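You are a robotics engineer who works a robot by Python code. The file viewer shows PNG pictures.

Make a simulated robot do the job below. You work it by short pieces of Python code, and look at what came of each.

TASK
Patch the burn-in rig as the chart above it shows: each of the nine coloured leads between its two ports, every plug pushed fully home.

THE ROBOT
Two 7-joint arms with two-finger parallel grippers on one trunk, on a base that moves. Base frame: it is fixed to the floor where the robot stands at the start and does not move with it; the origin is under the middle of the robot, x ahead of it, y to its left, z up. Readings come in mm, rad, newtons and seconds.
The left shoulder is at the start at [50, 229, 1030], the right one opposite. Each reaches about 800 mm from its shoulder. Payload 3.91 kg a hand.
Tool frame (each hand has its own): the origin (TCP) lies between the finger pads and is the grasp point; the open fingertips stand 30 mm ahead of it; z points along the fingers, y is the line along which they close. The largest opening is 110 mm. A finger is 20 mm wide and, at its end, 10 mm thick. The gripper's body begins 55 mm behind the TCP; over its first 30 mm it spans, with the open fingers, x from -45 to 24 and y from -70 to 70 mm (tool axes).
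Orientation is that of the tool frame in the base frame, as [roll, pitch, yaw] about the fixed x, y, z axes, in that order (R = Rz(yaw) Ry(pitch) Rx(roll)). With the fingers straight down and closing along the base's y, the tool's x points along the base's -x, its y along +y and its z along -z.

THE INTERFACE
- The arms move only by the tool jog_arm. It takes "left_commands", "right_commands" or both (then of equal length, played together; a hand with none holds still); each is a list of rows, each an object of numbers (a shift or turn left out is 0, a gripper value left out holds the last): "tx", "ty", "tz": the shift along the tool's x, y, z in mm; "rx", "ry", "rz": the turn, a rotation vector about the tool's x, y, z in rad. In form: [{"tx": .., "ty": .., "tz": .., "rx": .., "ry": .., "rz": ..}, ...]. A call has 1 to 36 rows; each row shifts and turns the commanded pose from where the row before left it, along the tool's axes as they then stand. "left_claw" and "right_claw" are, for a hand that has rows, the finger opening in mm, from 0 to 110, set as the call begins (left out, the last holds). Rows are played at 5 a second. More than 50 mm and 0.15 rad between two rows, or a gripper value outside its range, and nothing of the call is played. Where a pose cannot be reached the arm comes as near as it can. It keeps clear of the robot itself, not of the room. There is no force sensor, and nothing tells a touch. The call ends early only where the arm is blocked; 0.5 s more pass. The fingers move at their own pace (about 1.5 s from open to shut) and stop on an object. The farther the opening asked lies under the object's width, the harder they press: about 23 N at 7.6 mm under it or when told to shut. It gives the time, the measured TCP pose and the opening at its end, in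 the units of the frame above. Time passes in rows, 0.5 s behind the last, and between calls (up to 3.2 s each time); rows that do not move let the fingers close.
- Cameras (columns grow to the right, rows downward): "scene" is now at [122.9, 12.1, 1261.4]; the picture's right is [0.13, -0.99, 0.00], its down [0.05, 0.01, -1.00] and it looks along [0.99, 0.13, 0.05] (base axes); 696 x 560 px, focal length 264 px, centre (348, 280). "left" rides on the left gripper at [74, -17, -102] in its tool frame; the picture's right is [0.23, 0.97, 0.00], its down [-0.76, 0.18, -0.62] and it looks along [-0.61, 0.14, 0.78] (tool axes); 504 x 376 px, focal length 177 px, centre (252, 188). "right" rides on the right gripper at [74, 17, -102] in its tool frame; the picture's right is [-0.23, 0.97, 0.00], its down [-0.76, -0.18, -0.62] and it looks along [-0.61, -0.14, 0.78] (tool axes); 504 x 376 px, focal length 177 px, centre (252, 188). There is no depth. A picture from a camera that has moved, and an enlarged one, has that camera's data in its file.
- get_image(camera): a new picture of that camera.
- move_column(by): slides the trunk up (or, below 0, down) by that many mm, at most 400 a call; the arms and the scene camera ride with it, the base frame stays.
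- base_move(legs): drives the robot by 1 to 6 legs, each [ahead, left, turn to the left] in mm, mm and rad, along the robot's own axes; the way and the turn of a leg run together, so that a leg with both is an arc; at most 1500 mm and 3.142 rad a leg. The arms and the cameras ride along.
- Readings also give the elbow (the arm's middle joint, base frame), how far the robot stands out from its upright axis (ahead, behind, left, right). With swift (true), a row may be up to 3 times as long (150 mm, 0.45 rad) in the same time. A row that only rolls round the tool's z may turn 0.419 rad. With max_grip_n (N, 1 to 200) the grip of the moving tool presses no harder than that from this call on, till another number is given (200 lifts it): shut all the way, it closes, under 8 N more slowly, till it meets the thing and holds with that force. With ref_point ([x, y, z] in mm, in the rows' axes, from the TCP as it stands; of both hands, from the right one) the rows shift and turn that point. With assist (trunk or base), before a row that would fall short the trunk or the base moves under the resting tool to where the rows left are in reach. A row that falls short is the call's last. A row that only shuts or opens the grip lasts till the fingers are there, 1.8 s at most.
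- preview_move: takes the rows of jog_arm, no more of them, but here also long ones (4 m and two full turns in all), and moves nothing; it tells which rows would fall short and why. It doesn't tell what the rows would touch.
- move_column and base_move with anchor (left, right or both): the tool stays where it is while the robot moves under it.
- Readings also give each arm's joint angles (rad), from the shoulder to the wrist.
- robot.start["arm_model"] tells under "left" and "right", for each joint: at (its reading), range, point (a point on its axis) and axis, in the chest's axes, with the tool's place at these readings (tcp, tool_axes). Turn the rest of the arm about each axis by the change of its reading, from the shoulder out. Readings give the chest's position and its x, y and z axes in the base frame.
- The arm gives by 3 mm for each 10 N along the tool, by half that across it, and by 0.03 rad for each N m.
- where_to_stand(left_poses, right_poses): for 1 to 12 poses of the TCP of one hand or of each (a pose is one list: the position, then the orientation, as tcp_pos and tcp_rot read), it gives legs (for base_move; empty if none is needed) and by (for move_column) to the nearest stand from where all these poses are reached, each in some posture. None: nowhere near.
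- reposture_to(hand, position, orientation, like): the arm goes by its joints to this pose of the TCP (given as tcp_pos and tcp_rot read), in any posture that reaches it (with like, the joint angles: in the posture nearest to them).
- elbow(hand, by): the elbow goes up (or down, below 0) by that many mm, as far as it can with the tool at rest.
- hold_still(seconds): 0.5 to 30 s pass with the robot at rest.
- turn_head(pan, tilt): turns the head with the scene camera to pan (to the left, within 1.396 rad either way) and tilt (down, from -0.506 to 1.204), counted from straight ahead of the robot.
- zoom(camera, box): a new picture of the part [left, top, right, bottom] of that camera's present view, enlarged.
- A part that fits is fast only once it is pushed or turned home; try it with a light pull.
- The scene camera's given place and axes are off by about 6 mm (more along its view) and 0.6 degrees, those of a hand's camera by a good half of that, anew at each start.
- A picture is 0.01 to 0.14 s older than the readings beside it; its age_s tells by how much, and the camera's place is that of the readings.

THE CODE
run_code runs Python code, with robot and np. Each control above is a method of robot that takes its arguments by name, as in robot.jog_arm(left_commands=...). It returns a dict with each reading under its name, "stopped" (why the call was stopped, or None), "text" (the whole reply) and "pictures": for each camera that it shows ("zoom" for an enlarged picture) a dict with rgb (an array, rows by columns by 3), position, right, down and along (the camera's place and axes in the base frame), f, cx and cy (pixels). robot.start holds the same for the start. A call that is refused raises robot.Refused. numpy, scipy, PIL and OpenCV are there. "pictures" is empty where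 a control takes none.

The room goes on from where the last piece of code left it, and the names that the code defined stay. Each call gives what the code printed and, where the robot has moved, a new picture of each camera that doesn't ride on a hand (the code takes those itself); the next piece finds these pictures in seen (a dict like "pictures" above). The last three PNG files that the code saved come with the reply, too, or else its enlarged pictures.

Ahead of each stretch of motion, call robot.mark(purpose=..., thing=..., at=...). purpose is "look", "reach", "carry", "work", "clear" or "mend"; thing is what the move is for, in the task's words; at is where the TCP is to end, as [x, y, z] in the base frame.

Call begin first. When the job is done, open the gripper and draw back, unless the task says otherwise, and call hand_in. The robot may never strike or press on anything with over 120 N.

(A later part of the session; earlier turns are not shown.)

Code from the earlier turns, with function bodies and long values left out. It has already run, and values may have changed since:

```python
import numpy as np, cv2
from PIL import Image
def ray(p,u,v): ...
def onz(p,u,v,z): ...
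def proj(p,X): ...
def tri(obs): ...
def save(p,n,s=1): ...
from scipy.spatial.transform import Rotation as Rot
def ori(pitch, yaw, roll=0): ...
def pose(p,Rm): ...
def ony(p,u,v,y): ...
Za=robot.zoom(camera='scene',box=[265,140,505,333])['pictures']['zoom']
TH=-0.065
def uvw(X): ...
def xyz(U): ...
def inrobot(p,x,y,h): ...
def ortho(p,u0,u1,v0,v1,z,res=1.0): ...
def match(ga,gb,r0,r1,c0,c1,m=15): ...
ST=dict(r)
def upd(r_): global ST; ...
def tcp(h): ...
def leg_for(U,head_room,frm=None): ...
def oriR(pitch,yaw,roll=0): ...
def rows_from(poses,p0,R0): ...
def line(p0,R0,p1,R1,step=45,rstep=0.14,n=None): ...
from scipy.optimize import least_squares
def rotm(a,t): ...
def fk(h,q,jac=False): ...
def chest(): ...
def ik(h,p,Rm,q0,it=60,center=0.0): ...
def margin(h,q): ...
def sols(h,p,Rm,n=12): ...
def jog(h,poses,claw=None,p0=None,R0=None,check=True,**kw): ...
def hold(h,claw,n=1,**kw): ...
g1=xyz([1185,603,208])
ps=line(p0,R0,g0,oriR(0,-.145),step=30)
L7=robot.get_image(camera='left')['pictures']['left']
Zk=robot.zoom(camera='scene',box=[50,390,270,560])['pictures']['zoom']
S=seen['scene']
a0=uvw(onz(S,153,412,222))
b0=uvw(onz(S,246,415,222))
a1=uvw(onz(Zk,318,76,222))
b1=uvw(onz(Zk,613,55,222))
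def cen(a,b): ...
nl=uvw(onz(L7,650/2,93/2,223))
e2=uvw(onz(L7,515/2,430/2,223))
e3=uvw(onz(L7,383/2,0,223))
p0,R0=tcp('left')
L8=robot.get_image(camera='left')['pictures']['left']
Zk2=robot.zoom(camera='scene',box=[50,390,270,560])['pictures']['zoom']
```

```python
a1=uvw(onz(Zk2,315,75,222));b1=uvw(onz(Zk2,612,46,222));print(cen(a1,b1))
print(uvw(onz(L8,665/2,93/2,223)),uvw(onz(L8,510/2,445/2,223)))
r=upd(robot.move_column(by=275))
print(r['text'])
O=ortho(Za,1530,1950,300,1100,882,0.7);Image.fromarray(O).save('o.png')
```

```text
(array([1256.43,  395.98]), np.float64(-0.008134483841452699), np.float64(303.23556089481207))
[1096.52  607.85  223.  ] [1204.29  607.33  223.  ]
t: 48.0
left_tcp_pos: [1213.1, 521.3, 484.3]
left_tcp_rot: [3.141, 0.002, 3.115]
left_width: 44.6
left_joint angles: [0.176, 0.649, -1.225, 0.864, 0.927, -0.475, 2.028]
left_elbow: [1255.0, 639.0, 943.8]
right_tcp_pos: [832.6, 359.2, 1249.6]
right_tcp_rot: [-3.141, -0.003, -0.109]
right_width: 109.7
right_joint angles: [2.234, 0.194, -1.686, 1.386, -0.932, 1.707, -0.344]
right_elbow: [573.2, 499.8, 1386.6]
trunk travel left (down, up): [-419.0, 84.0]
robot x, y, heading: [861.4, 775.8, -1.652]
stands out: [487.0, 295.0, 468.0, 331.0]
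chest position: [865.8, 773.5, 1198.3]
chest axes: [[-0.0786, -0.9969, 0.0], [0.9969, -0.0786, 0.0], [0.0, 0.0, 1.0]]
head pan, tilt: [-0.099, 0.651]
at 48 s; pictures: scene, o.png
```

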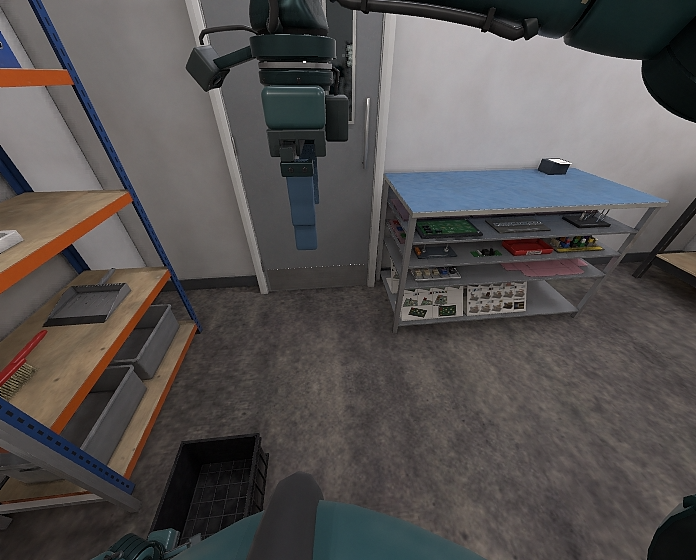

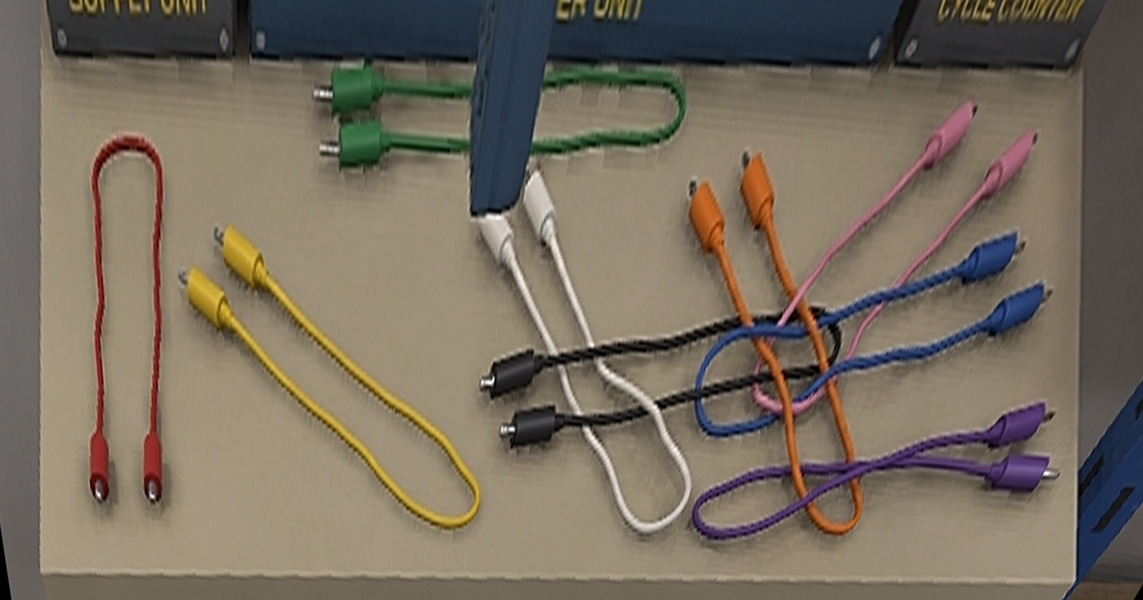

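```python
PL=dict(red1=(1628,1030,180),red2=(1628,993,180),y1=(1741,956,40),y2=(1770,930,40),g2=(1848,848,90),w1=(1789,753,20),k1=(1689,740,105),k2=(1652,726,100),o1=(1800,606,15),p1=(1855,435,-45),p2=(1836,392,-45),b2=(1736,386,-65),v1=(1652,386,-70),v2=(1619,386,-92))
PO=dict(AUX=(998,1039),MAIN=(998,939),A=(833,938),n1=(833,1038),F=(570,937),SENSE=(517,1036),COUNT=(404,935))
th=np.radians(25)
def tasks():
    for n,(u,v,a) in PL.items(): yield n,np.array([u,v,905.]),ori(th,np.radians(a))
    for n,(v,z) in PO.items(): yield n,np.array([1885,v,z+25.]),ori(th,0)
for cs in ([1280,920,1200],):
  cs=np.array(cs,float)
  for name,seed in (('A',[1.6,0.5,-1.3,1.3,-1.3,1.7,-1.0]),('B',[1.6,0.5,-1.3,1.3,1.8,-1.7,1.5])):
    print(cs,name)
    for n,p,Rm in tasks():
        q,e,pts=ik('right',p-cs,Rm,seed,60,0.15)
        print('  ',n,q,round(e,1),round(margin('right',q),2),(pts[3]+cs).round())
```

```text
[1280.  920. 1200.] A
   red1 [ 1.37 -0.12 -1.73  1.22 -1.28  1.48  1.31] 0.0 0.29 [1629.  746. 1137.]
   red2 [ 1.39  0.01 -1.75  1.36 -1.28  1.46  1.32] 0.0 0.41 [1635.  709. 1142.]
   y1 [ 1.42  0.3  -1.78  1.72 -2.11  1.04 -2.25] 0.0 0.7 [1627.  617. 1149.]
   y2 [ 1.41  0.36 -1.77  1.67 -2.05  1.   -2.38] 0.0 0.62 [1623.  600. 1150.]
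   g2 [ 1.21  0.4  -1.33  1.13 -1.57  1.24 -3.  ] 215.3 0.0 [1606.  589. 1101.]
   w1 [ 1.34  0.81 -1.68  1.83 -2.12  1.04 -2.31] 0.0 0.69 [1553.  481. 1146.]
   k1 [ 0.98  0.95 -1.21  1.85 -1.56  1.3  -3.  ] 236.4 0.0 [1497.  451. 1096.]
   k2 [ 0.99  1.09 -1.3   2.02 -1.57  1.18 -3.  ] 212.9 0.0 [1467.  425. 1117.]
   o1 [ 1.27  1.1  -1.58  1.74 -1.96  0.93 -2.66] 0.0 0.35 [1481.  423. 1154.]
   p1 [ 1.34  0.99 -1.61  1.22 -2.03  1.11 -1.97] 0.0 0.83 [1512.  443. 1156.]
   p2 [ 1.31  1.07 -1.58  1.21 -2.    1.07 -2.06] 0.0 0.86 [1490.  428. 1157.]
   b2 [ 1.25  1.32 -1.57  1.59 -2.12  1.23 -1.57] 0.0 0.74 [1423.  396. 1169.]
   v1 [ 1.14  1.54 -1.53  1.88 -2.17  1.24 -1.4 ] 0.0 0.64 [1357.  382. 1188.]
   v2 [ 1.15  1.54 -1.55  1.9  -2.12  1.4  -1.05] 0.0 0.61 [1356.  382. 1189.]
   AUX [ 1.7  -0.13 -1.67  0.9  -1.78  1.34 -2.07] 0.0 0.27 [1632.  752. 1237.]
   MAIN [ 1.51 -0.14 -1.72  0.88 -1.93  1.22 -2.02] 0.0 0.26 [1633.  755. 1179.]
   A [ 1.53  0.37 -1.72  1.36 -1.97  1.18 -2.04] 0.0 0.77 [1626.  597. 1185.]
   n1 [ 1.71  0.38 -1.67  1.38 -1.81  1.32 -2.1 ] 0.0 0.69 [1623.  594. 1239.]
   F [ 1.43  0.93 -1.56  1.39 -1.85  1.06 -2.61] 0.0 0.39 [1530.  455. 1172.]
   SENSE [ 1.59  1.   -1.5   1.32 -1.72  1.25 -2.8 ] 0.0 0.2 [1515.  442. 1205.]
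   COUNT [ 1.38  1.01 -1.47  0.97 -1.59  1.02 -3.  ] 39.0 0.0 [1508.  439. 1167.]
[1280.  920. 1200.] B
   red1 [ 1.97 -0.4  -2.57  1.17  2.86 -1.11  3.  ] 201.9 0.0 [1596.  822. 1293.]
   red2 [ 2.01 -0.4  -2.57  1.29  2.86 -1.05  3.  ] 198.3 0.0 [1591.  822. 1305.]
   y1 [ 1.26  0.32 -1.6   1.72  0.95 -1.17  0.8 ] 0.0 0.72 [1616.  612. 1107.]
   y2 [ 1.25  0.38 -1.56  1.67  1.   -1.14  0.67] 0.0 0.78 [1611.  596. 1107.]
   g2 [ 1.21  0.39 -1.32  1.12  1.58 -1.24 -0.94] 0.0 0.76 [1606.  590. 1100.]
   w1 [ 1.21  0.81 -1.5   1.83  0.98 -1.12  0.77] 0.0 0.69 [1544.  481. 1120.]
   k1 [ 1.05  0.96 -1.31  1.85  1.62 -1.25 -1.05] 0.0 0.67 [1501.  448. 1109.]
   k2 [ 1.    1.09 -1.31  2.01  1.58 -1.18 -0.93] 0.0 0.5 [1468.  425. 1118.]
   o1 [ 1.14  1.1  -1.41  1.74  1.15 -0.99  0.46] 0.0 0.78 [1476.  424. 1137.]
   p1 [ 1.25  0.99 -1.47  1.22  1.06 -1.15  1.15] 0.0 0.86 [1509.  443. 1143.]
   p2 [ 1.23  1.07 -1.45  1.21  1.09 -1.1   1.06] 0.0 0.91 [1487.  429. 1146.]
   b2 [ 1.19  1.31 -1.5   1.59  1.01 -1.25  1.56] 0.0 0.76 [1422.  396. 1165.]
   v1 [ 1.13  1.54 -1.52  1.88  0.97 -1.24  1.74] 0.0 0.64 [1357.  382. 1188.]
   v2 [ 1.14  1.54 -1.54  1.9   1.02 -1.4   2.09] 0.0 0.61 [1356.  382. 1189.]
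   AUX [ 1.65 -0.13 -1.57  0.9   1.26 -1.39  1.06] 0.0 0.27 [1634.  751. 1223.]
   MAIN [ 1.44 -0.14 -1.58  0.88  1.08 -1.28  1.09] 0.0 0.26 [1632.  753. 1161.]
   A [ 1.43  0.38 -1.57  1.36  1.08 -1.27  1.06] 0.0 0.74 [1623.  595. 1159.]
   n1 [ 1.64  0.39 -1.56  1.38  1.26 -1.38  1.02] 0.0 0.63 [1624.  593. 1220.]
   F [ 1.32  0.92 -1.4   1.39  1.22 -1.13  0.51] 0.0 0.88 [1527.  456. 1154.]
   SENSE [ 1.51  0.99 -1.37  1.32  1.36 -1.3   0.33] 0.0 0.71 [1516.  442. 1193.]
   COUNT [ 1.28  1.   -1.29  0.97  1.45 -1.07 -0.06] 0.0 0.93 [1507.  440. 1153.]
at 48 s; pictures: none, as the robot has not moved
```

```python
cs=np.array([1280,920,1198.])
def frame(zd,xh):
    zd=np.array(zd,float);zd/=np.linalg.norm(zd);x=np.array(xh,float);x-=zd*(x@zd);x/=np.linalg.norm(x);return np.stack([x,np.cross(zd,x),zd],1)
RL=frame([0.0,-1,-0.2],[0,0,1])
pL=np.array([1825,1185,1110.])
print('cam',pL+RL@np.array([74,-17,-102]))
c,C=chest()
q0=np.array(ST['left_joint angles'])
for s in sols('left',pL-cs,RL,24):
    print(s[0],round(s[1],2),(s[2]+cs).round())
    print('   ',[ (uvw(c+C@fk('left',q0+(s[0]-q0)*t)[0]).round().tolist()) for t in (.2,.4,.6,.8,1)])
pR=np.array([1640,520,1090.]);RR_=ori(th,0.3)
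qR,e,pts=ik('right',pR-cs,RR_,[1.25,1.2,-1.45,1.8,1.05,-1.15,0.5],60,0.15);print(qR,e,(pts[3]+cs).round())
q0=np.array(ST['right_joint angles'])
print('   ',[ ((fk('right',q0+(qR-q0)*t)[0]).round().tolist()) for t in (0,.2,.4,.6,.8,1)])
```

```text
cam [1842.   1270.51 1202.57]
[ 1.44  0.95 -1.52  1.07 -0.23  1.43 -1.63] 0.58 [1526. 1389. 1174.]
    [[1170.0, 382.0, 578.0], [1134.0, 242.0, 735.0], [1091.0, 195.0, 897.0], [1064.0, 220.0, 1026.0], [1071.0, 280.0, 1110.0]]
[ 1.17  0.89 -1.    1.07 -0.55  1.5  -1.46] 0.51 [1525. 1380. 1126.]
    [[1171.0, 381.0, 579.0], [1136.0, 242.0, 741.0], [1092.0, 198.0, 909.0], [1064.0, 225.0, 1035.0], [1071.0, 280.0, 1110.0]]
[ 1.03  0.81 -0.68  1.07 -0.76  1.58 -1.36] 0.43 [1529. 1365. 1096.]
    [[1165.0, 377.0, 582.0], [1127.0, 238.0, 751.0], [1084.0, 199.0, 921.0], [1059.0, 229.0, 1043.0], [1071.0, 280.0, 1110.0]]
[ 0.94  0.7  -0.4   1.07  2.17 -1.68  1.86] 0.33 [1536. 1343. 1070.]
    [[1159.0, 487.0, 543.0], [1124.0, 386.0, 638.0], [1088.0, 305.0, 773.0], [1067.0, 265.0, 939.0], [1071.0, 280.0, 1110.0]]
[ 1.85  0.85 -2.32  1.07 -2.86 -1.44  1.23] 0.0 [1541. 1373. 1245.]
    [[1255.0, 405.0, 579.0], [1267.0, 217.0, 780.0], [1181.0, 144.0, 1001.0], [1077.0, 193.0, 1116.0], [1071.0, 280.0, 1110.0]]
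[ 1.38  1.77 -1.17  2.21  1.66 -1.29  0.16] 2.4777327821229607e-13 [1289.  384. 1214.]
    [[416.0, 1.0, 51.0], [400.0, 37.0, 105.0], [470.0, -38.0, 196.0], [556.0, -201.0, 165.0], [529.0, -344.0, 18.0], [360.0, -400.0, -108.0]]
at 48 s; pictures: none, as the robot has not moved
```

```python
def chest_pose(pU,RU):  # pose given in room axes for the final stand -> base frame now
    c,C=chest();return pose(c+C@(pU-cs),C@RU)
robot.mark(purpose='clear',thing='left arm, up clear of crate and cabinet',at=chest_pose(pL,RL)[:3])
ps=chest_pose(pL,RL)
r=upd(robot.reposture_to(hand='left',position=ps[:3],orientation=ps[3:],like=[1.44,0.95,-1.52,1.07,-0.23,1.43,-1.63]))
pR=np.array([1700,540,1060.])
qR,e,pts=ik('right',pR-cs,RR_,[1.2,1.3,-1.5,1.9,1.05,-1.15,0.3],60,0.0);print(qR,e,(pts[3]+cs).round())
robot.mark(purpose='reach',thing='burn-in rig (stand beside the crate)',at=[float(x) for x in xyz(pR)])
ps=chest_pose(pR,RR_)
r=upd(robot.reposture_to(hand='right',position=ps[:3],orientation=ps[3:],like=[float(x) for x in qR]))
l1,f=leg_for([900,914],0.0);print(l1)
r=upd(robot.base_move(legs=[l1]))
print(r['text'],uvw(r['chest position']))
```

```text
[ 1.41  1.55 -1.29  2.08  1.52 -1.25  0.25] 0.00018962623134636072 [1357.  382. 1199.]
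[4.420076973798267, 137.47960173255444, 1.587]
t: 61.3
left_tcp_pos: [1526.1, 1075.5, 1110.9]
left_tcp_rot: [3.141, -1.371, -1.645]
left_width: 44.6
left_joint angles: [1.408, 0.946, -1.454, 1.07, -0.269, 1.438, -1.604]
left_elbow: [1242.6, 1300.8, 1170.4]
right_tcp_pos: [1351.0, 439.0, 1059.2]
right_tcp_rot: [-3.14, 0.437, -2.914]
right_width: 109.7
right_joint angles: [1.477, 1.55, -1.358, 2.079, 1.525, -1.251, 0.241]
right_elbow: [997.0, 310.2, 1198.3]
trunk travel left (down, up): [-416.0, 87.0]
robot x, y, heading: [958.3, 852.6, -0.077]
stands out: [601.0, 295.0, 530.0, 599.0]
chest position: [962.2, 850.8, 1195.5]
chest axes: [[0.9971, -0.0759, 0.0], [0.0759, 0.9971, 0.0002], [0.0, -0.0002, 1.0]]
head pan, tilt: [-0.099, 0.651] [ 904.91  911.5  1195.5 ]
at 61 s; pictures: scene
```

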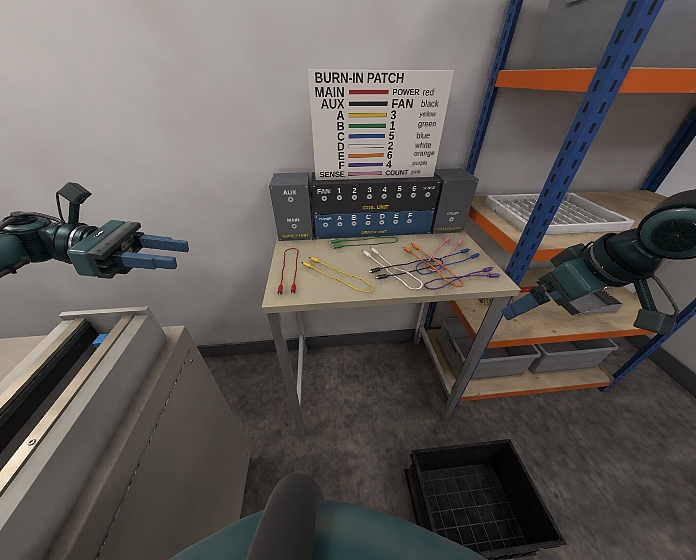

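```python
S1a=robot.zoom(camera='scene',box=[262,160,378,253])['pictures']['zoom']
S1b=robot.zoom(camera='scene',box=[365,160,481,253])['pictures']['zoom']
l1,f=leg_for([1280,918],0.0);print(l1)
r=upd(robot.base_move(legs=[l1]))
print(r['text'],uvw(r['chest position']))
```

```text
[379.06940184702546, 7.229398993019317, 0.011999999999999997]
t: 63.8
left_tcp_pos: [1900.8, 1065.9, 1111.2]
left_tcp_rot: [-3.138, -1.372, -1.633]
left_width: 44.6
left_joint angles: [1.408, 0.944, -1.454, 1.068, -0.269, 1.44, -1.604]
left_elbow: [1617.7, 1286.7, 1168.7]
right_tcp_pos: [1735.8, 427.5, 1058.5]
right_tcp_rot: [-3.14, 0.437, -2.898]
right_width: 109.7
right_joint angles: [1.477, 1.55, -1.356, 2.079, 1.525, -1.251, 0.241]
right_elbow: [1385.8, 291.4, 1195.0]
trunk travel left (down, up): [-417.0, 86.0]
robot x, y, heading: [1341.7, 830.6, -0.064]
stands out: [601.0, 295.0, 530.0, 599.0]
chest position: [1340.1, 832.6, 1197.4]
chest axes: [[0.9981, -0.0618, 0.0005], [0.0618, 0.9981, -0.0002], [-0.0005, 0.0002, 1.0]]
head pan, tilt: [-0.099, 0.651] [1283.19  917.89 1197.4 ]
at 64 s; pictures: scene, 100_zoom.png, 101_zoom.png
```

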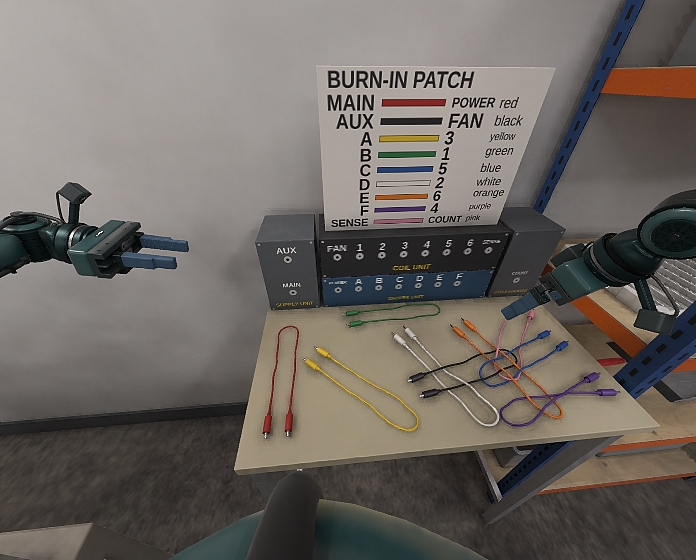

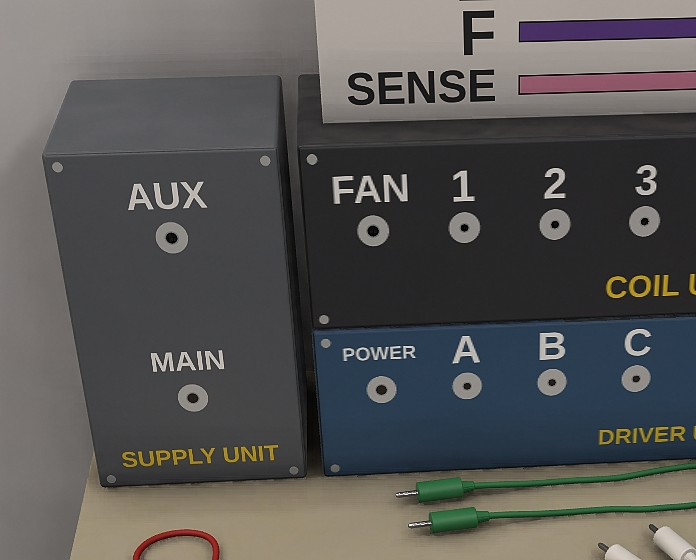

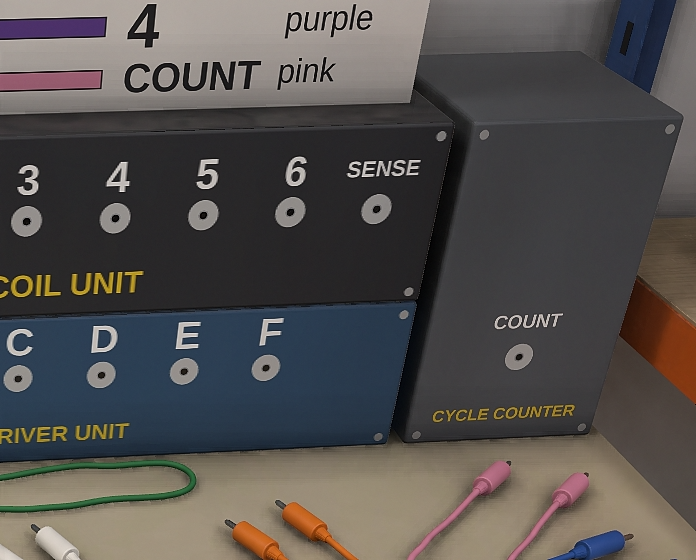

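```python
def zm(cam,box):
    p=dict(robot.zoom(camera=cam,box=[float(x) for x in box])['pictures']['zoom']);p['cam']=cam
    if cam!='scene': p['tcp']=tcp(cam)
    p['chest']=chest();return p
def im(cam):
    r_=robot.get_image(camera=cam);p=dict(r_['pictures'][cam]);p['cam']=cam
    if cam!='scene': p['tcp']=tcp(cam)
    p['chest']=chest();return p
S2=[zm('scene',[255,230,371,323]),zm('scene',[340,225,456,318]),zm('scene',[430,220,546,313])]
S2t=[zm('scene',[245,300,445,461]),zm('scene',[385,290,625,483]),zm('scene',[450,320,566,413])]
L9=im('left');R9=im('right')
save(L9,'l.png',2);save(R9,'r.png',2);save(S2t[1],'t.png',1.5)
```

```text
at 64 s; pictures: l.png, r.png, t.png
```

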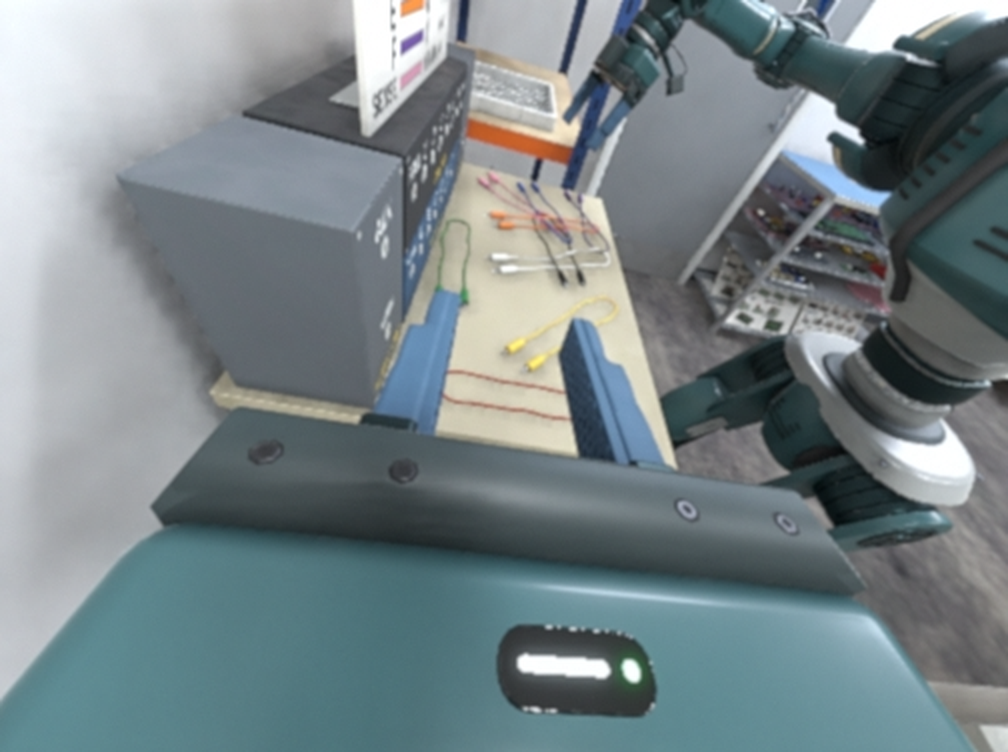

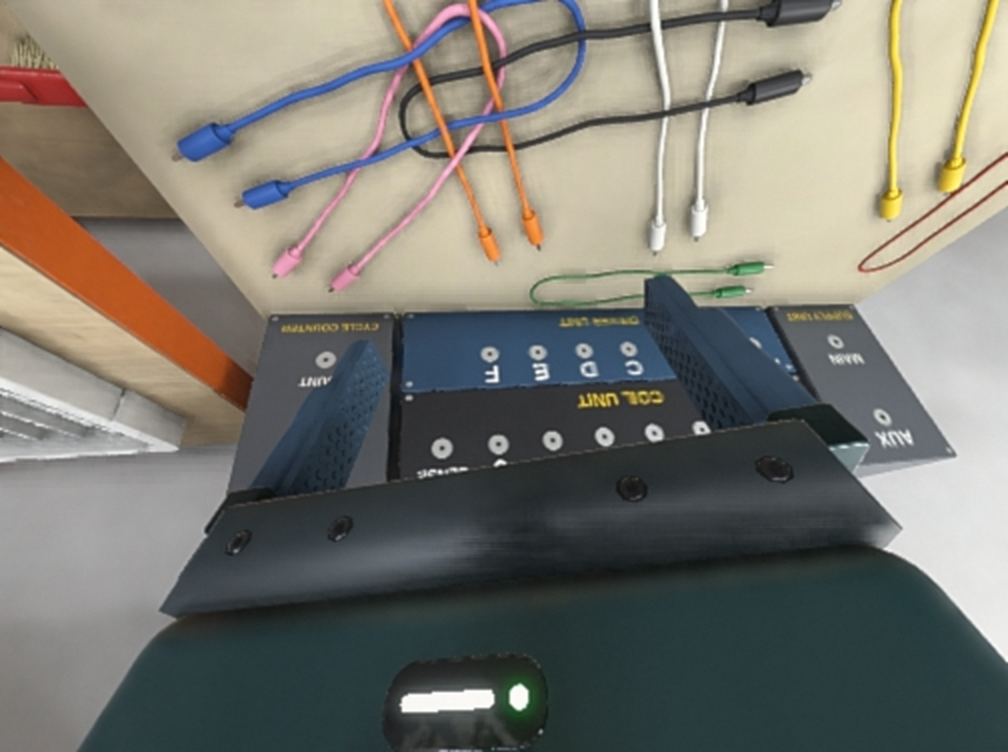

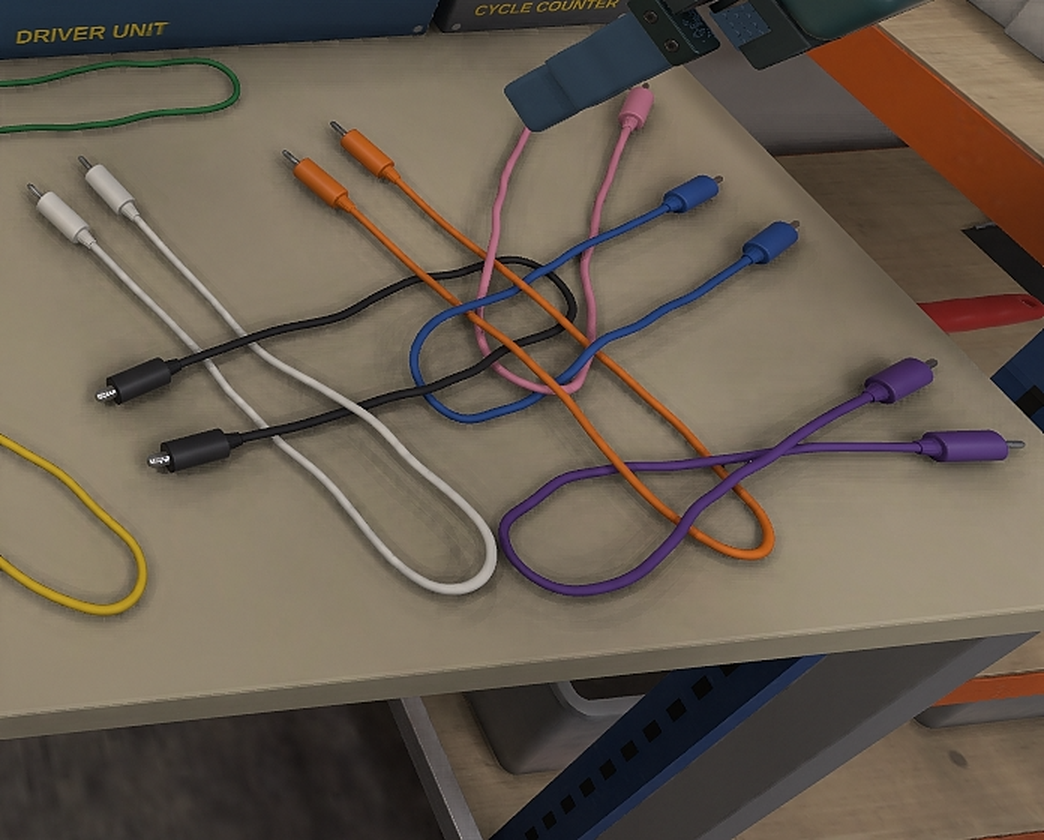

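```python
Ra=zm('right',[200,155,284,218]);Rb=zm('right',[70,40,154,103])
save(S2[0],'a.png',1.5);save(Ra,'b.png',2);save(Rb,'c.png',2)
```

```text
at 64 s; pictures: a.png, b.png, c.png
```

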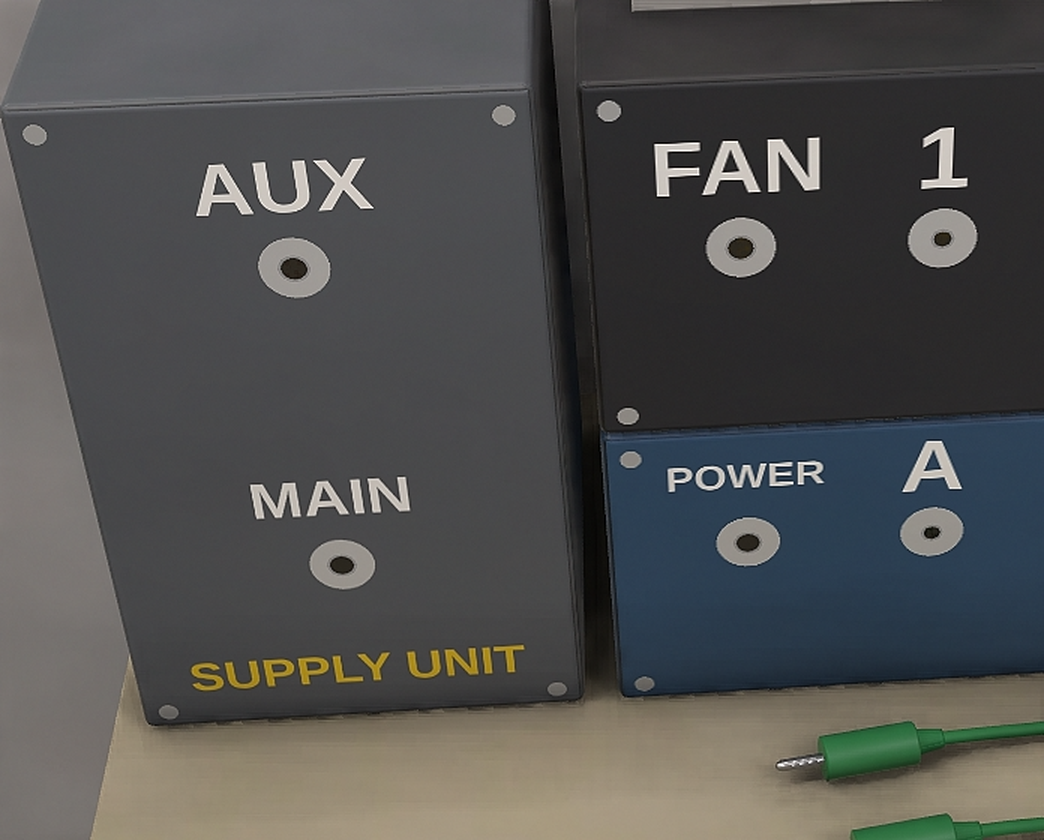

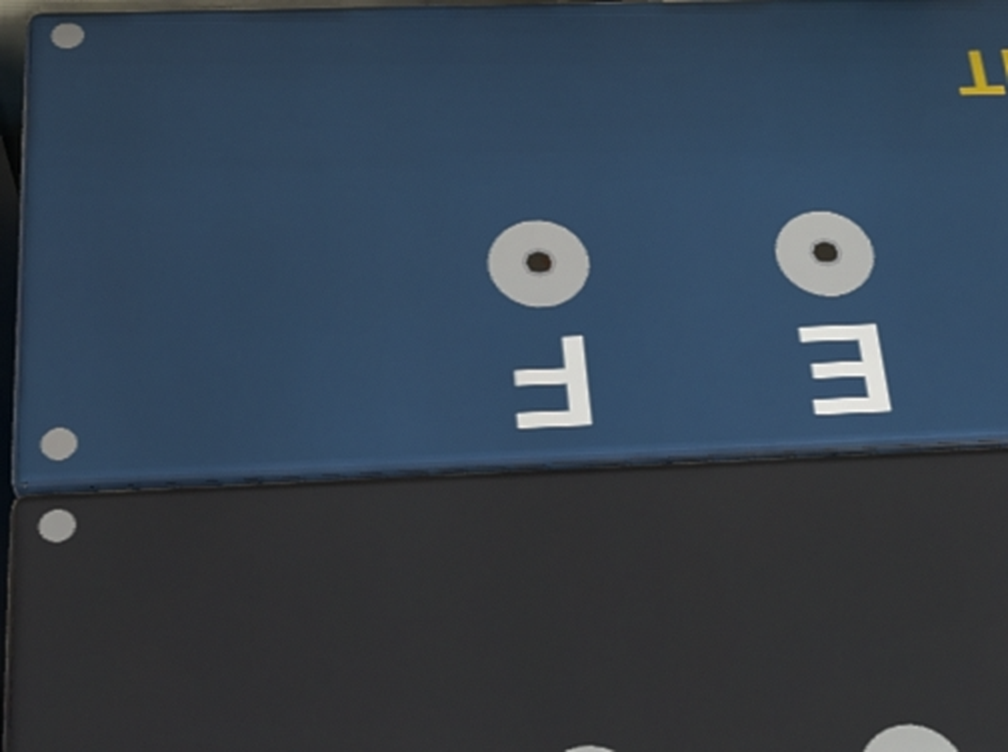

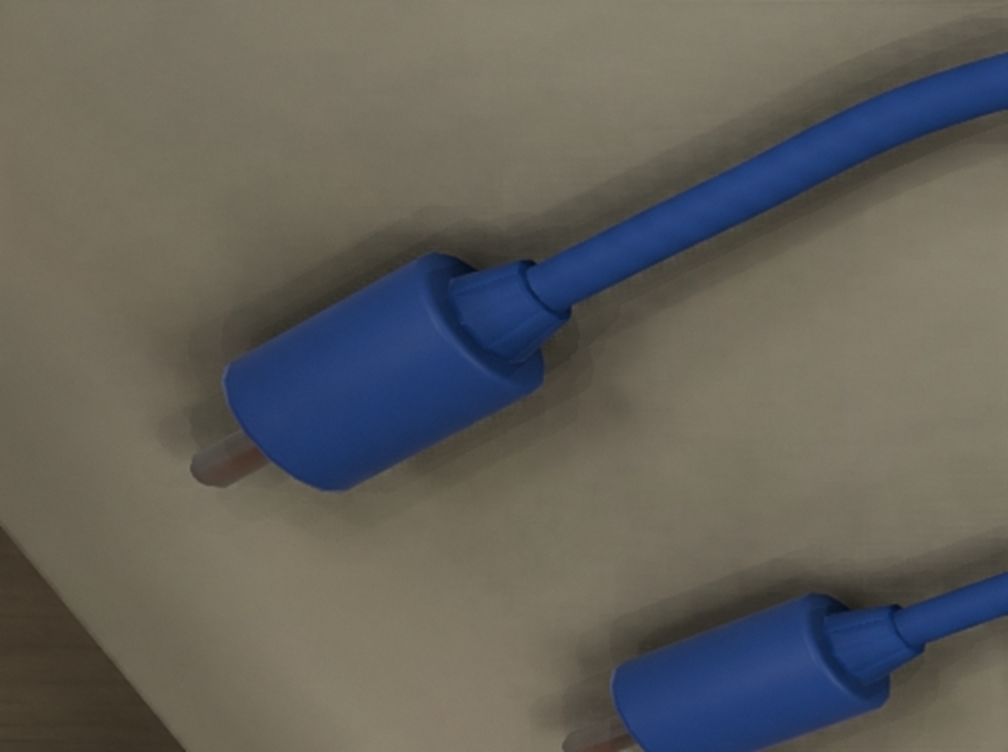

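```python
from scipy import ndimage as ndi
RT=Rot.from_euler('z',TH).as_matrix()   # room -> base
def toroom(p):
    q=dict(p)
    for k in('position','right','down','along'): q[k]=RT.T@np.array(p[k],float)
    q['room']=True
    return q
def camR(p): return np.stack([p['right'],p['down'],p['along']],1)
def setcam(p,pos,Rm):
    q=dict(p);q['position']=pos;q['right'],q['down'],q['along']=Rm.T;return q
def sample(p,X,img=None):
    uv=proj(p,X).astype(np.float32)
    return cv2.remap(p['rgb'] if img is None else img,uv[...,0]-0.5,uv[...,1]-0.5,cv2.INTER_LINEAR,borderValue=0)
def onu(p,u,v,U):
    o,d=ray(p,u,v);return o+d*(U-o[0])/d[0]
def panel_ortho(p,U,v0,v1,z0,z1,res):
    V,Z=np.meshgrid(np.arange(v1,v0,-res),np.arange(z1,z0,-res));return sample(p,np.stack([np.full_like(V,U),V,Z],-1))
O=np.zeros((500,1500,3),np.uint8)
for p in S2: O=np.maximum(O,panel_ortho(toroom(p),1914,330,1080,850,1100,0.5))
O2=panel_ortho(toroom(R9),1914,330,1080,850,1100,0.5)
Image.fromarray(np.vstack([O,O2])).save('o.png')
```

```text
at 64 s; pictures: o.png
```

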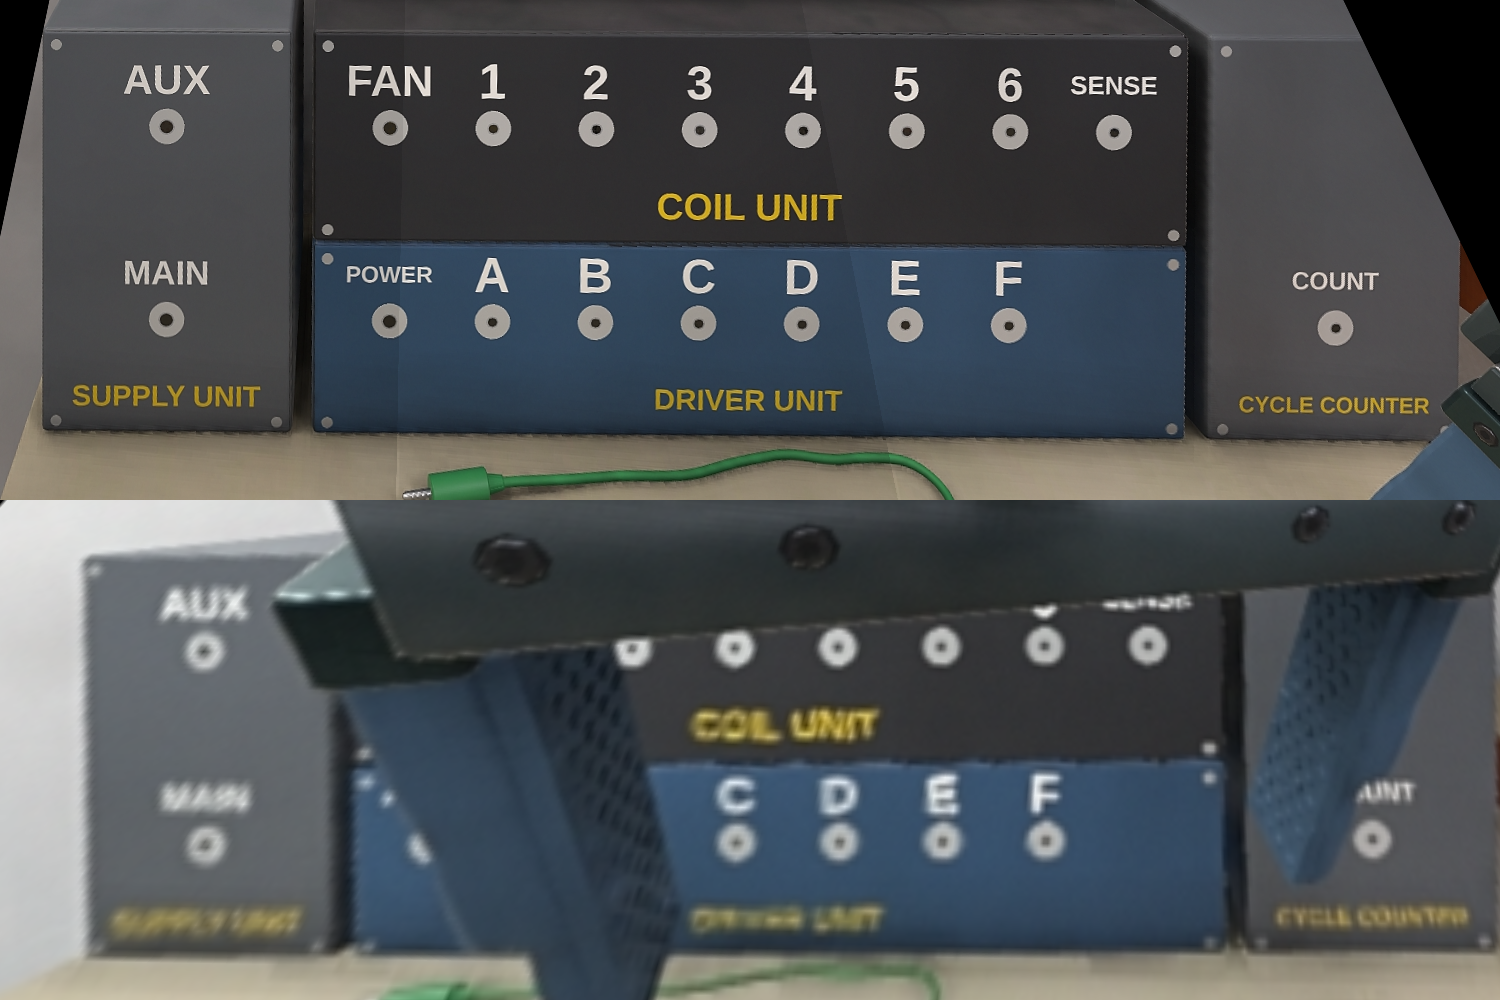

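```python
px=dict(AUX=(167,127),MAIN=(166,319),FAN=(390,128),n1=(493,129),n2=(596,129),n3=(700,130),n4=(803,131),n5=(907,131),n6=(1010,132),SENSE=(1114,132),POWER=(389,321),A=(492,322),B=(595,323),C=(698,323),D=(802,324),E=(905,325),F=(1009,325),COUNT=(1335,328),
 s0=(56,44),s1=(277,46),s2=(56,420),s3=(276,422),s4=(328,46),s5=(327,229),s6=(1175,51),s7=(1173,235),s8=(327,259),s9=(327,422),s10=(1173,265),s11=(1171,429),s12=(1226,51),s13=(1222,429),s14=(1446,430),s15=(1450,52))
FT={k:np.array([1914,1080-0.5*a,1100-0.5*b]) for k,(a,b) in px.items()}
def frad(k): return 2.85 if k[0]=='s' else 8.8
def detect(p,X,rad,search=4.0,minfrac=0.55):
    # p in room axes; finds a bright disc of radius rad near X on the panel plane; returns pixel, quality
    H,W=p['rgb'].shape[:2]
    if (X-p['position'])@p['along']<20: return None
    uv=proj(p,X)
    if not(-20<uv[0]<W+20 and -20<uv[1]<H+20): return None
    g=p['rgb'].astype(np.float32).min(2)+1
    ang=np.linspace(0,2*np.pi,72,endpoint=False);dirs=np.stack([0*ang,np.cos(ang),np.sin(ang)],-1)
    ss=np.arange(-search,search+.01,0.4);A,B=np.meshgrid(ss,ss);Cc=X+np.stack([0*A.ravel(),A.ravel(),B.ravel()],-1)
    gi=sample(p,Cc[:,None]+dirs[None,::3]*(rad-0.7),g);go=sample(p,Cc[:,None]+dirs[None,::3]*(rad+0.7),g)
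    sc=np.where((gi>0)&(go>0),np.clip(gi-go,0,45),0).mean(1);Xc=Cc[sc.argmax()]
    for it in range(2):
        rr=np.arange(rad-1.4,rad+1.41,0.04);pr=sample(p,Xc+dirs[:,None]*rr[None,:,None],g)
        ok=(pr.min(1)>=1);hi=pr[:,:10].mean(1);lo=pr[:,-10:].mean(1);ok&=(hi-lo>25)
        if ok.sum()<72*minfrac*0.8: return None
        fr=np.clip((pr-lo[:,None])/np.maximum(hi-lo,1)[:,None],0,1);re=rr[0]+fr.sum(1)*0.04
        pts=dirs[ok,1:]*re[ok,None]
        f=least_squares(lambda x:np.r_[np.linalg.norm(pts-x[:2],axis=1)-x[2],(x[2]-rad)*0.3],[0,0,rad],loss='cauchy',f_scale=0.12)
        Xc=Xc+np.r_[0,f.x[:2]]
    inl=(np.abs(f.fun[:-1])<0.3).sum()/72
    if inl<minfrac or abs(f.x[2]-rad)>0.6: return None
    return proj(p,Xc),inl,f.x[2],Xc
SH=[]  # shots: dict(cam, ref pose given, piv, obs=[(name,dircam)])
def dcam(p,uv): return np.array([(uv[0]-p['cx'])/p['f'],(uv[1]-p['cy'])/p['f']])
def newshot(p,cam):
    q=toroom(p);piv=RT.T@p['tcp'][0] if 'tcp' in p else q['position']
    s=dict(cam=cam,pos=q['position'],R=camR(q),piv=piv,obs={},d=np.zeros(6));SH.append(s);return s
CAL={k:np.zeros(6) for k in('scene','left','right')}
def shotpose(s,cal=None,d=None):
    cal=CAL[s['cam']] if cal is None else cal;d=s['d'] if d is None else d
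    pos=s['pos']+s['R']@cal[:3];Rm=s['R']@Rot.from_rotvec(cal[3:]).as_matrix()
    Q=Rot.from_rotvec(d[3:]).as_matrix();return s['piv']+Q@(pos-s['piv'])+d[:3],Q@Rm
def fix(p,s): return setcam(p,*shotpose(s))
def findall(p,s,off=(0,0,0),search=4,verbose=True,only=None):
    q=fix(p,s);got=[]
    for k,X in FT.items():
        if k[0]=='_' or(only and k not in only): continue
        d=detect(q,X+np.array(off),frad(k),search)
        if d is not None:
            if k not in s['obs'] or d[1]>s['obs'][k][2]: s['obs'][k]=(dcam(q,d[0]),0.35/q['f']/d[1]**2,d[1])
            got.append((k,round(d[1],2),round(d[2],2),(d[3]-X)[1:].round(1).tolist()))
    if verbose: print(got)
    return got
s1=newshot(S1a,'scene');s2=newshot(S2[0],'scene');s3=newshot(R9,'right')
for p in (S1a,S1b): findall(p,s1,search=8)
for p in S2: findall(p,s2)
RZ=[Ra]+[zm('right',b) for b in ([190,180,274,243],[265,160,349,223],[385,145,469,208],[410,180,494,243],[120,145,204,208])]
for p in RZ: findall(p,s3,off=(0,-19,-9),search=5)
```

```text
[('AUX', np.float64(1.0), np.float64(8.99), [1.9, -0.4]), ('MAIN', np.float64(1.0), np.float64(8.92), [1.7, -2.4]), ('FAN', np.float64(1.0), np.float64(8.97), [0.4, -0.5]), ('n1', np.float64(1.0), np.float64(8.97), [-0.2, -0.2]), ('n2', np.float64(1.0), np.float64(8.99), [-0.9, -0.5]), ('n3', np.float64(1.0), np.float64(9.0), [-1.0, -0.2]), ('POWER', np.float64(1.0), np.float64(8.94), [0.2, -1.9]), ('A', np.float64(1.0), np.float64(8.92), [-0.4, -1.7]), ('B', np.float64(1.0), np.float64(8.93), [-1.0, -1.5]), ('C', np.float64(1.0), np.float64(8.96), [-1.6, -1.8]), ('s0', np.float64(1.0), np.float64(2.82), [2.5, -0.4]), ('s1', np.float64(1.0), np.float64(2.81), [0.9, 0.0]), ('s2', np.float64(1.0), np.float64(2.8), [2.7, -3.4]), ('s3', np.float64(1.0), np.float64(2.79),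 [0.9, -3.0]), ('s4', np.float64(1.0), np.float64(2.92), [0.8, -0.1]), ('s5', np.float64(1.0), np.float64(2.87), [0.6, -1.7]), ('s8', np.float64(1.0), np.float64(2.93), [0.6, -1.5]), ('s9', np.float64(1.0), np.float64(2.83), [0.8, -3.0])]
[('n3', np.float64(1.0), np.float64(9.0), [-1.0, -0.2]), ('n4', np.float64(1.0), np.float64(9.0), [-1.7, 0.0]), ('n5', np.float64(1.0), np.float64(9.0), [-2.2, -0.2]), ('n6', np.float64(1.0), np.float64(9.0), [-3.0, 0.0]), ('SENSE', np.float64(1.0), np.float64(9.01), [-3.3, -0.2]), ('C', np.float64(1.0), np.float64(8.96), [-1.6, -1.8]), ('D', np.float64(1.0), np.float64(8.95), [-1.8, -1.5]), ('E', np.float64(1.0), np.float64(8.96), [-2.7, -1.3]), ('F', np.float64(1.0), np.float64(8.96), [-2.9, -1.6]), ('COUNT', np.float64(1.0), np.float64(8.98), [-4.8, -1.1]), ('s6', np.float64(1.0), np.float64(2.92), [-3.6, 0.5]), ('s7', np.float64(1.0), np.float64(2.86), [-4.0, -0.9]), ('s10', np.float64(1.0), np.float64(2.94), [-3.9, -0.6]), ('s11', np.float64(1.0), np.float64(2.91), [-4.4, -2.0]), ('s12', np.float64(1.0), np.float64(2.81), [-3.9, 0.4]), ('s13', np.float64(1.0), np.float64(2.84), [-4.5, -2.2]), ('s14', np.float64(1.0), np.float64(2.8), [-5.2, -2.3]), ('s15', np.float64(1.0), np.float64(2.85), [-4.7, 0.3])]
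[('AUX', np.float64(1.0), np.float64(8.85), [0.3, 0.5]), ('MAIN', np.float64(1.0), np.float64(8.8), [-0.1, 0.0]), ('FAN', np.float64(1.0), np.float64(8.86), [0.1, 0.3]), ('n1', np.float64(1.0), np.float64(8.86), [0.1, 0.5]), ('POWER', np.float64(1.0), np.float64(8.82), [-0.1, 0.3]), ('A', np.float64(1.0), np.float64(8.82), [0.0, 0.4]), ('s0', np.float64(1.0), np.float64(2.78), [0.1, -0.0]), ('s1', np.float64(1.0), np.float64(2.78), [-0.1, 0.3]), ('s2', np.float64(1.0), np.float64(2.77), [0.3, -0.0]), ('s3', np.float64(1.0), np.float64(2.73), [-0.1, 0.2]), ('s4', np.float64(1.0), np.float64(2.89), [0.1, 0.1]), ('s5', np.float64(1.0), np.float64(2.84), [-0.1, -0.1]), ('s8', np.float64(1.0), np.float64(2.91), [-0.0, 0.3]), ('s9', np.float64(1.0), np.float64(2.88), [0.2, -0.0])]
[('n1', np.float64(1.0), np.float64(8.87), [0.1, 0.5]), ('n2', np.float64(1.0), np.float64(8.88), [0.0, 0.1]), ('n3', np.float64(1.0), np.float64(8.88), [0.4, 0.3]), ('n4', np.float64(1.0), np.float64(8.89), [0.3, 0.5]), ('n5', np.float64(1.0), np.float64(8.89), [0.3, 0.1]), ('A', np.float64(1.0), np.float64(8.82), [0.0, 0.4]), ('B', np.float64(1.0), np.float64(8.83), [0.0, 0.5]), ('C', np.float64(1.0), np.float64(8.84), [-0.0, 0.1]), ('D', np.float64(1.0), np.float64(8.84), [0.4, 0.3]), ('E', np.float64(1.0), np.float64(8.85), [0.1, 0.4])]
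[('n5', np.float64(1.0), np.float64(8.9), [0.3, 0.1]), ('n6', np.float64(1.0), np.float64(8.9), [0.1, 0.3]), ('SENSE', np.float64(1.0), np.float64(8.91), [0.3, 0.0]), ('E', np.float64(1.0), np.float64(8.86), [0.1, 0.4]), ('F', np.float64(1.0), np.float64(8.86), [0.4, -0.0]), ('COUNT', np.float64(1.0), np.float64(8.86), [0.0, 0.2]), ('s6', np.float64(1.0), np.float64(2.91), [0.0, 0.1]), ('s7', np.float64(1.0), np.float64(2.84), [-0.1, -0.0]), ('s10', np.float64(1.0), np.float64(2.94), [0.1, 0.4]), ('s11', np.float64(1.0), np.float64(2.89), [-0.2, 0.2]), ('s12', np.float64(1.0), np.float64(2.8), [0.0, -0.0]), ('s13', np.float64(1.0), np.float64(2.76), [-0.1, -0.0])]
[('E', np.float64(1.0), np.float64(8.92), [-18.8, -7.9]), ('F', np.float64(1.0), np.float64(8.92), [-18.4, -7.7]), ('s7', np.float64(1.0), np.float64(2.91), [-17.9, -6.3]), ('s10', np.float64(1.0), np.float64(2.98), [-18.0, -6.0]), ('s11', np.float64(1.0), np.float64(2.93), [-19.6, -6.9])]
[('n6', np.float64(1.0), np.float64(8.96), [-17.1, -6.7]), ('SENSE', np.float64(1.0), np.float64(8.96), [-16.8, -6.4]), ('s7', np.float64(1.0), np.float64(2.91), [-17.9, -6.3]), ('s10', np.float64(1.0), np.float64(2.99), [-18.0, -6.0])]
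[('n3', np.float64(0.85), np.float64(8.92), [-17.4, -8.8]), ('n4', np.float64(0.86), np.float64(8.94), [-17.3, -7.9]), ('n5', np.float64(0.68), np.float64(8.94), [-17.0, -7.6]), ('C', np.float64(1.0), np.float64(8.91), [-19.1, -9.5]), ('D', np.float64(1.0), np.float64(8.91), [-18.6, -8.7]), ('E', np.float64(0.85), np.float64(8.91), [-18.8, -7.9])]
[('MAIN', np.float64(1.0), np.float64(8.87), [-20.1, -12.9]), ('s2', np.float64(1.0), np.float64(2.79), [-20.5, -14.0]), ('s3', np.float64(1.0), np.float64(2.84), [-20.5, -12.5]), ('s5', np.float64(0.75), np.float64(2.71), [-19.1, -11.8]), ('s8', np.float64(1.0), np.float64(2.9), [-19.4, -11.4])]
[('AUX', np.float64(1.0), np.float64(8.89), [-18.7, -11.9]), ('s0', np.float64(1.0), np.float64(2.78), [-18.9, -13.0])]
[('COUNT', np.float64(1.0), np.float64(8.94), [-18.4, -5.3]), ('s13', np.float64(1.0), np.float64(2.85), [-19.5, -6.8]), ('s14', np.float64(1.0), np.float64(2.85), [-19.0, -5.8])]
at 64 s; pictures: 116_zoom.png, 117_zoom.png, 118_zoom.png
```

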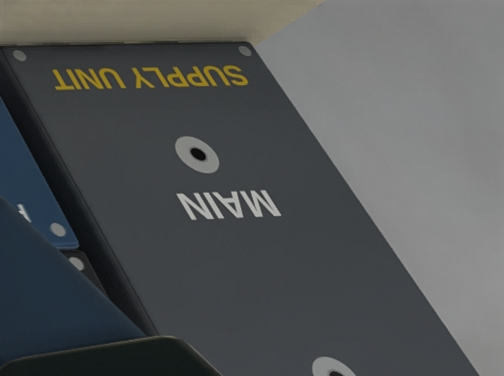

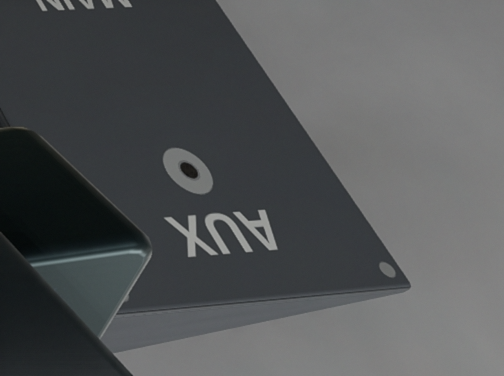

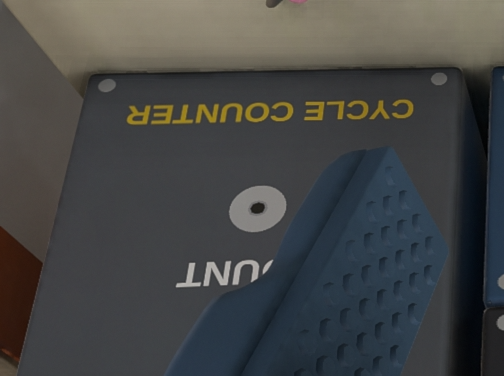

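```python
UP=['AUX','FAN','n1','n2','n3','n4','n5','n6','SENSE'];LO=['MAIN','POWER','A','B','C','D','E','F','COUNT']
from scipy.sparse import lil_matrix
PLANE=np.array([1914.,0.])
EXTRA=[]
def ba(verbose=True):
    global PLANE
    names=list(FT);ix={k:i for i,k in enumerate(names)};cams=list(CAL)
    x0=np.r_[np.concatenate([CAL[k] for k in cams]),PLANE,np.concatenate([FT[k] for k in names]),np.concatenate([s['d'] for s in SH])]
    nF=len(names);o1=20;o2=o1+3*nF
    pan=[ix[k] for k in names if k[0]!='_']
    pre=[(np.array([ix[k] for k in s['obs']],int),np.array([v[0] for v in s['obs'].values()]).reshape(-1,2),np.array([v[1] for v in s['obs'].values()])) for s in SH]
    def res(x):
        F=x[o1:o2].reshape(-1,3);out=[]
        for i,k in enumerate(cams):
            sp,sr=(6,0.008) if k=='scene' else (3,0.005)
            out+= [x[6*i:6*i+3]/sp,x[6*i+3:6*i+6]/sr]
        out.append((F[pan,0]-x[18]-x[19]*(F[pan,1]-700))/0.12)
        for row in(UP,LO):
            zz=F[[ix[k] for k in row],2];out.append((zz-zz.mean())/0.05)
        for a,b in zip(UP[:8],LO[:8]): out.append([(F[ix[a],1]-F[ix[b],1])/0.05])
        for j,s in enumerate(SH):
            d=x[o2+6*j:o2+6*j+6];ci=cams.index(s['cam']);pos,Rm=shotpose(s,x[6*ci:6*ci+6],d)
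            sp,sr=s.get('sig',(1.5,0.003) if s['cam']=='scene' else (0.7,0.002))
            out+=[d[:3]/sp,d[3:]/sr]
            I,D,Sg=pre[j]
            if len(I):
                Y=(F[I]-pos)@Rm;out.append(((Y[:,:2]/Y[:,2:]-D)/Sg[:,None]).ravel())
        for fn in EXTRA: out.append(fn(x,F,ix,cams,o2))
        return np.concatenate(out)
    f=least_squares(res,x0,x_scale='jac',loss='soft_l1',f_scale=2.0,max_nfev=40)
    x=f.x
    for i,k in enumerate(cams): CAL[k]=x[6*i:6*i+6]
    PLANE=x[18:20]
    for k in names: FT[k]=x[o1+3*ix[k]:o1+3*ix[k]+3]
    for j,s in enumerate(SH): s['d']=x[o2+6*j:o2+6*j+6]
    if verbose:
        print('cost',round(f.cost,1),len(f.fun),'plane',PLANE[0].round(2),PLANE[1].round(4))
        for k in cams: print(k,CAL[k][:3],(CAL[k][3:]*1000).round(1))
        for s in SH[-8:]: print(s['cam'],len(s['obs']),s['d'][:3],(s['d'][3:]*1000).round(1))
        for k in('AUX','MAIN','POWER','A','F','SENSE','COUNT','s2','s13'): print(k,FT[k],end='; ')
        print()
    return f
f=ba()
```

```text
cost 2.9 272 plane 1923.74 0.0065
scene [ 4.77 -0.51 -1.87] [-7.   3.3 -2. ]
left [-0.  0. -0.] [ 0.  0. -0.]
right [ 0.99 -0.19  0.68] [-0.1  0.9  7. ]
scene 34 [-0.15 -0.32 -0.06] [-0.1  0.5 -0.1]
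scene 32 [0.04 0.05 0.15] [-0.3  0.5 -0.1]
right 22 [ 0.02  0.06 -0.02] [ 0.9  0.1 -0.3]
AUX [1925.65  992.97 1024.45]; MAIN [1925.65  992.97  924.38]; POWER [1924.91  877.89  924.39]; A [1924.56  824.9   924.39]; F [1922.83  559.74  924.39]; SENSE [1922.49  506.74 1024.44]; COUNT [1921.72  392.63  924.38]; s2 [1926.03 1050.08  871.34]; s13 [1922.1   449.73  871.41];
at 64 s; pictures: none, as the robot has not moved
```

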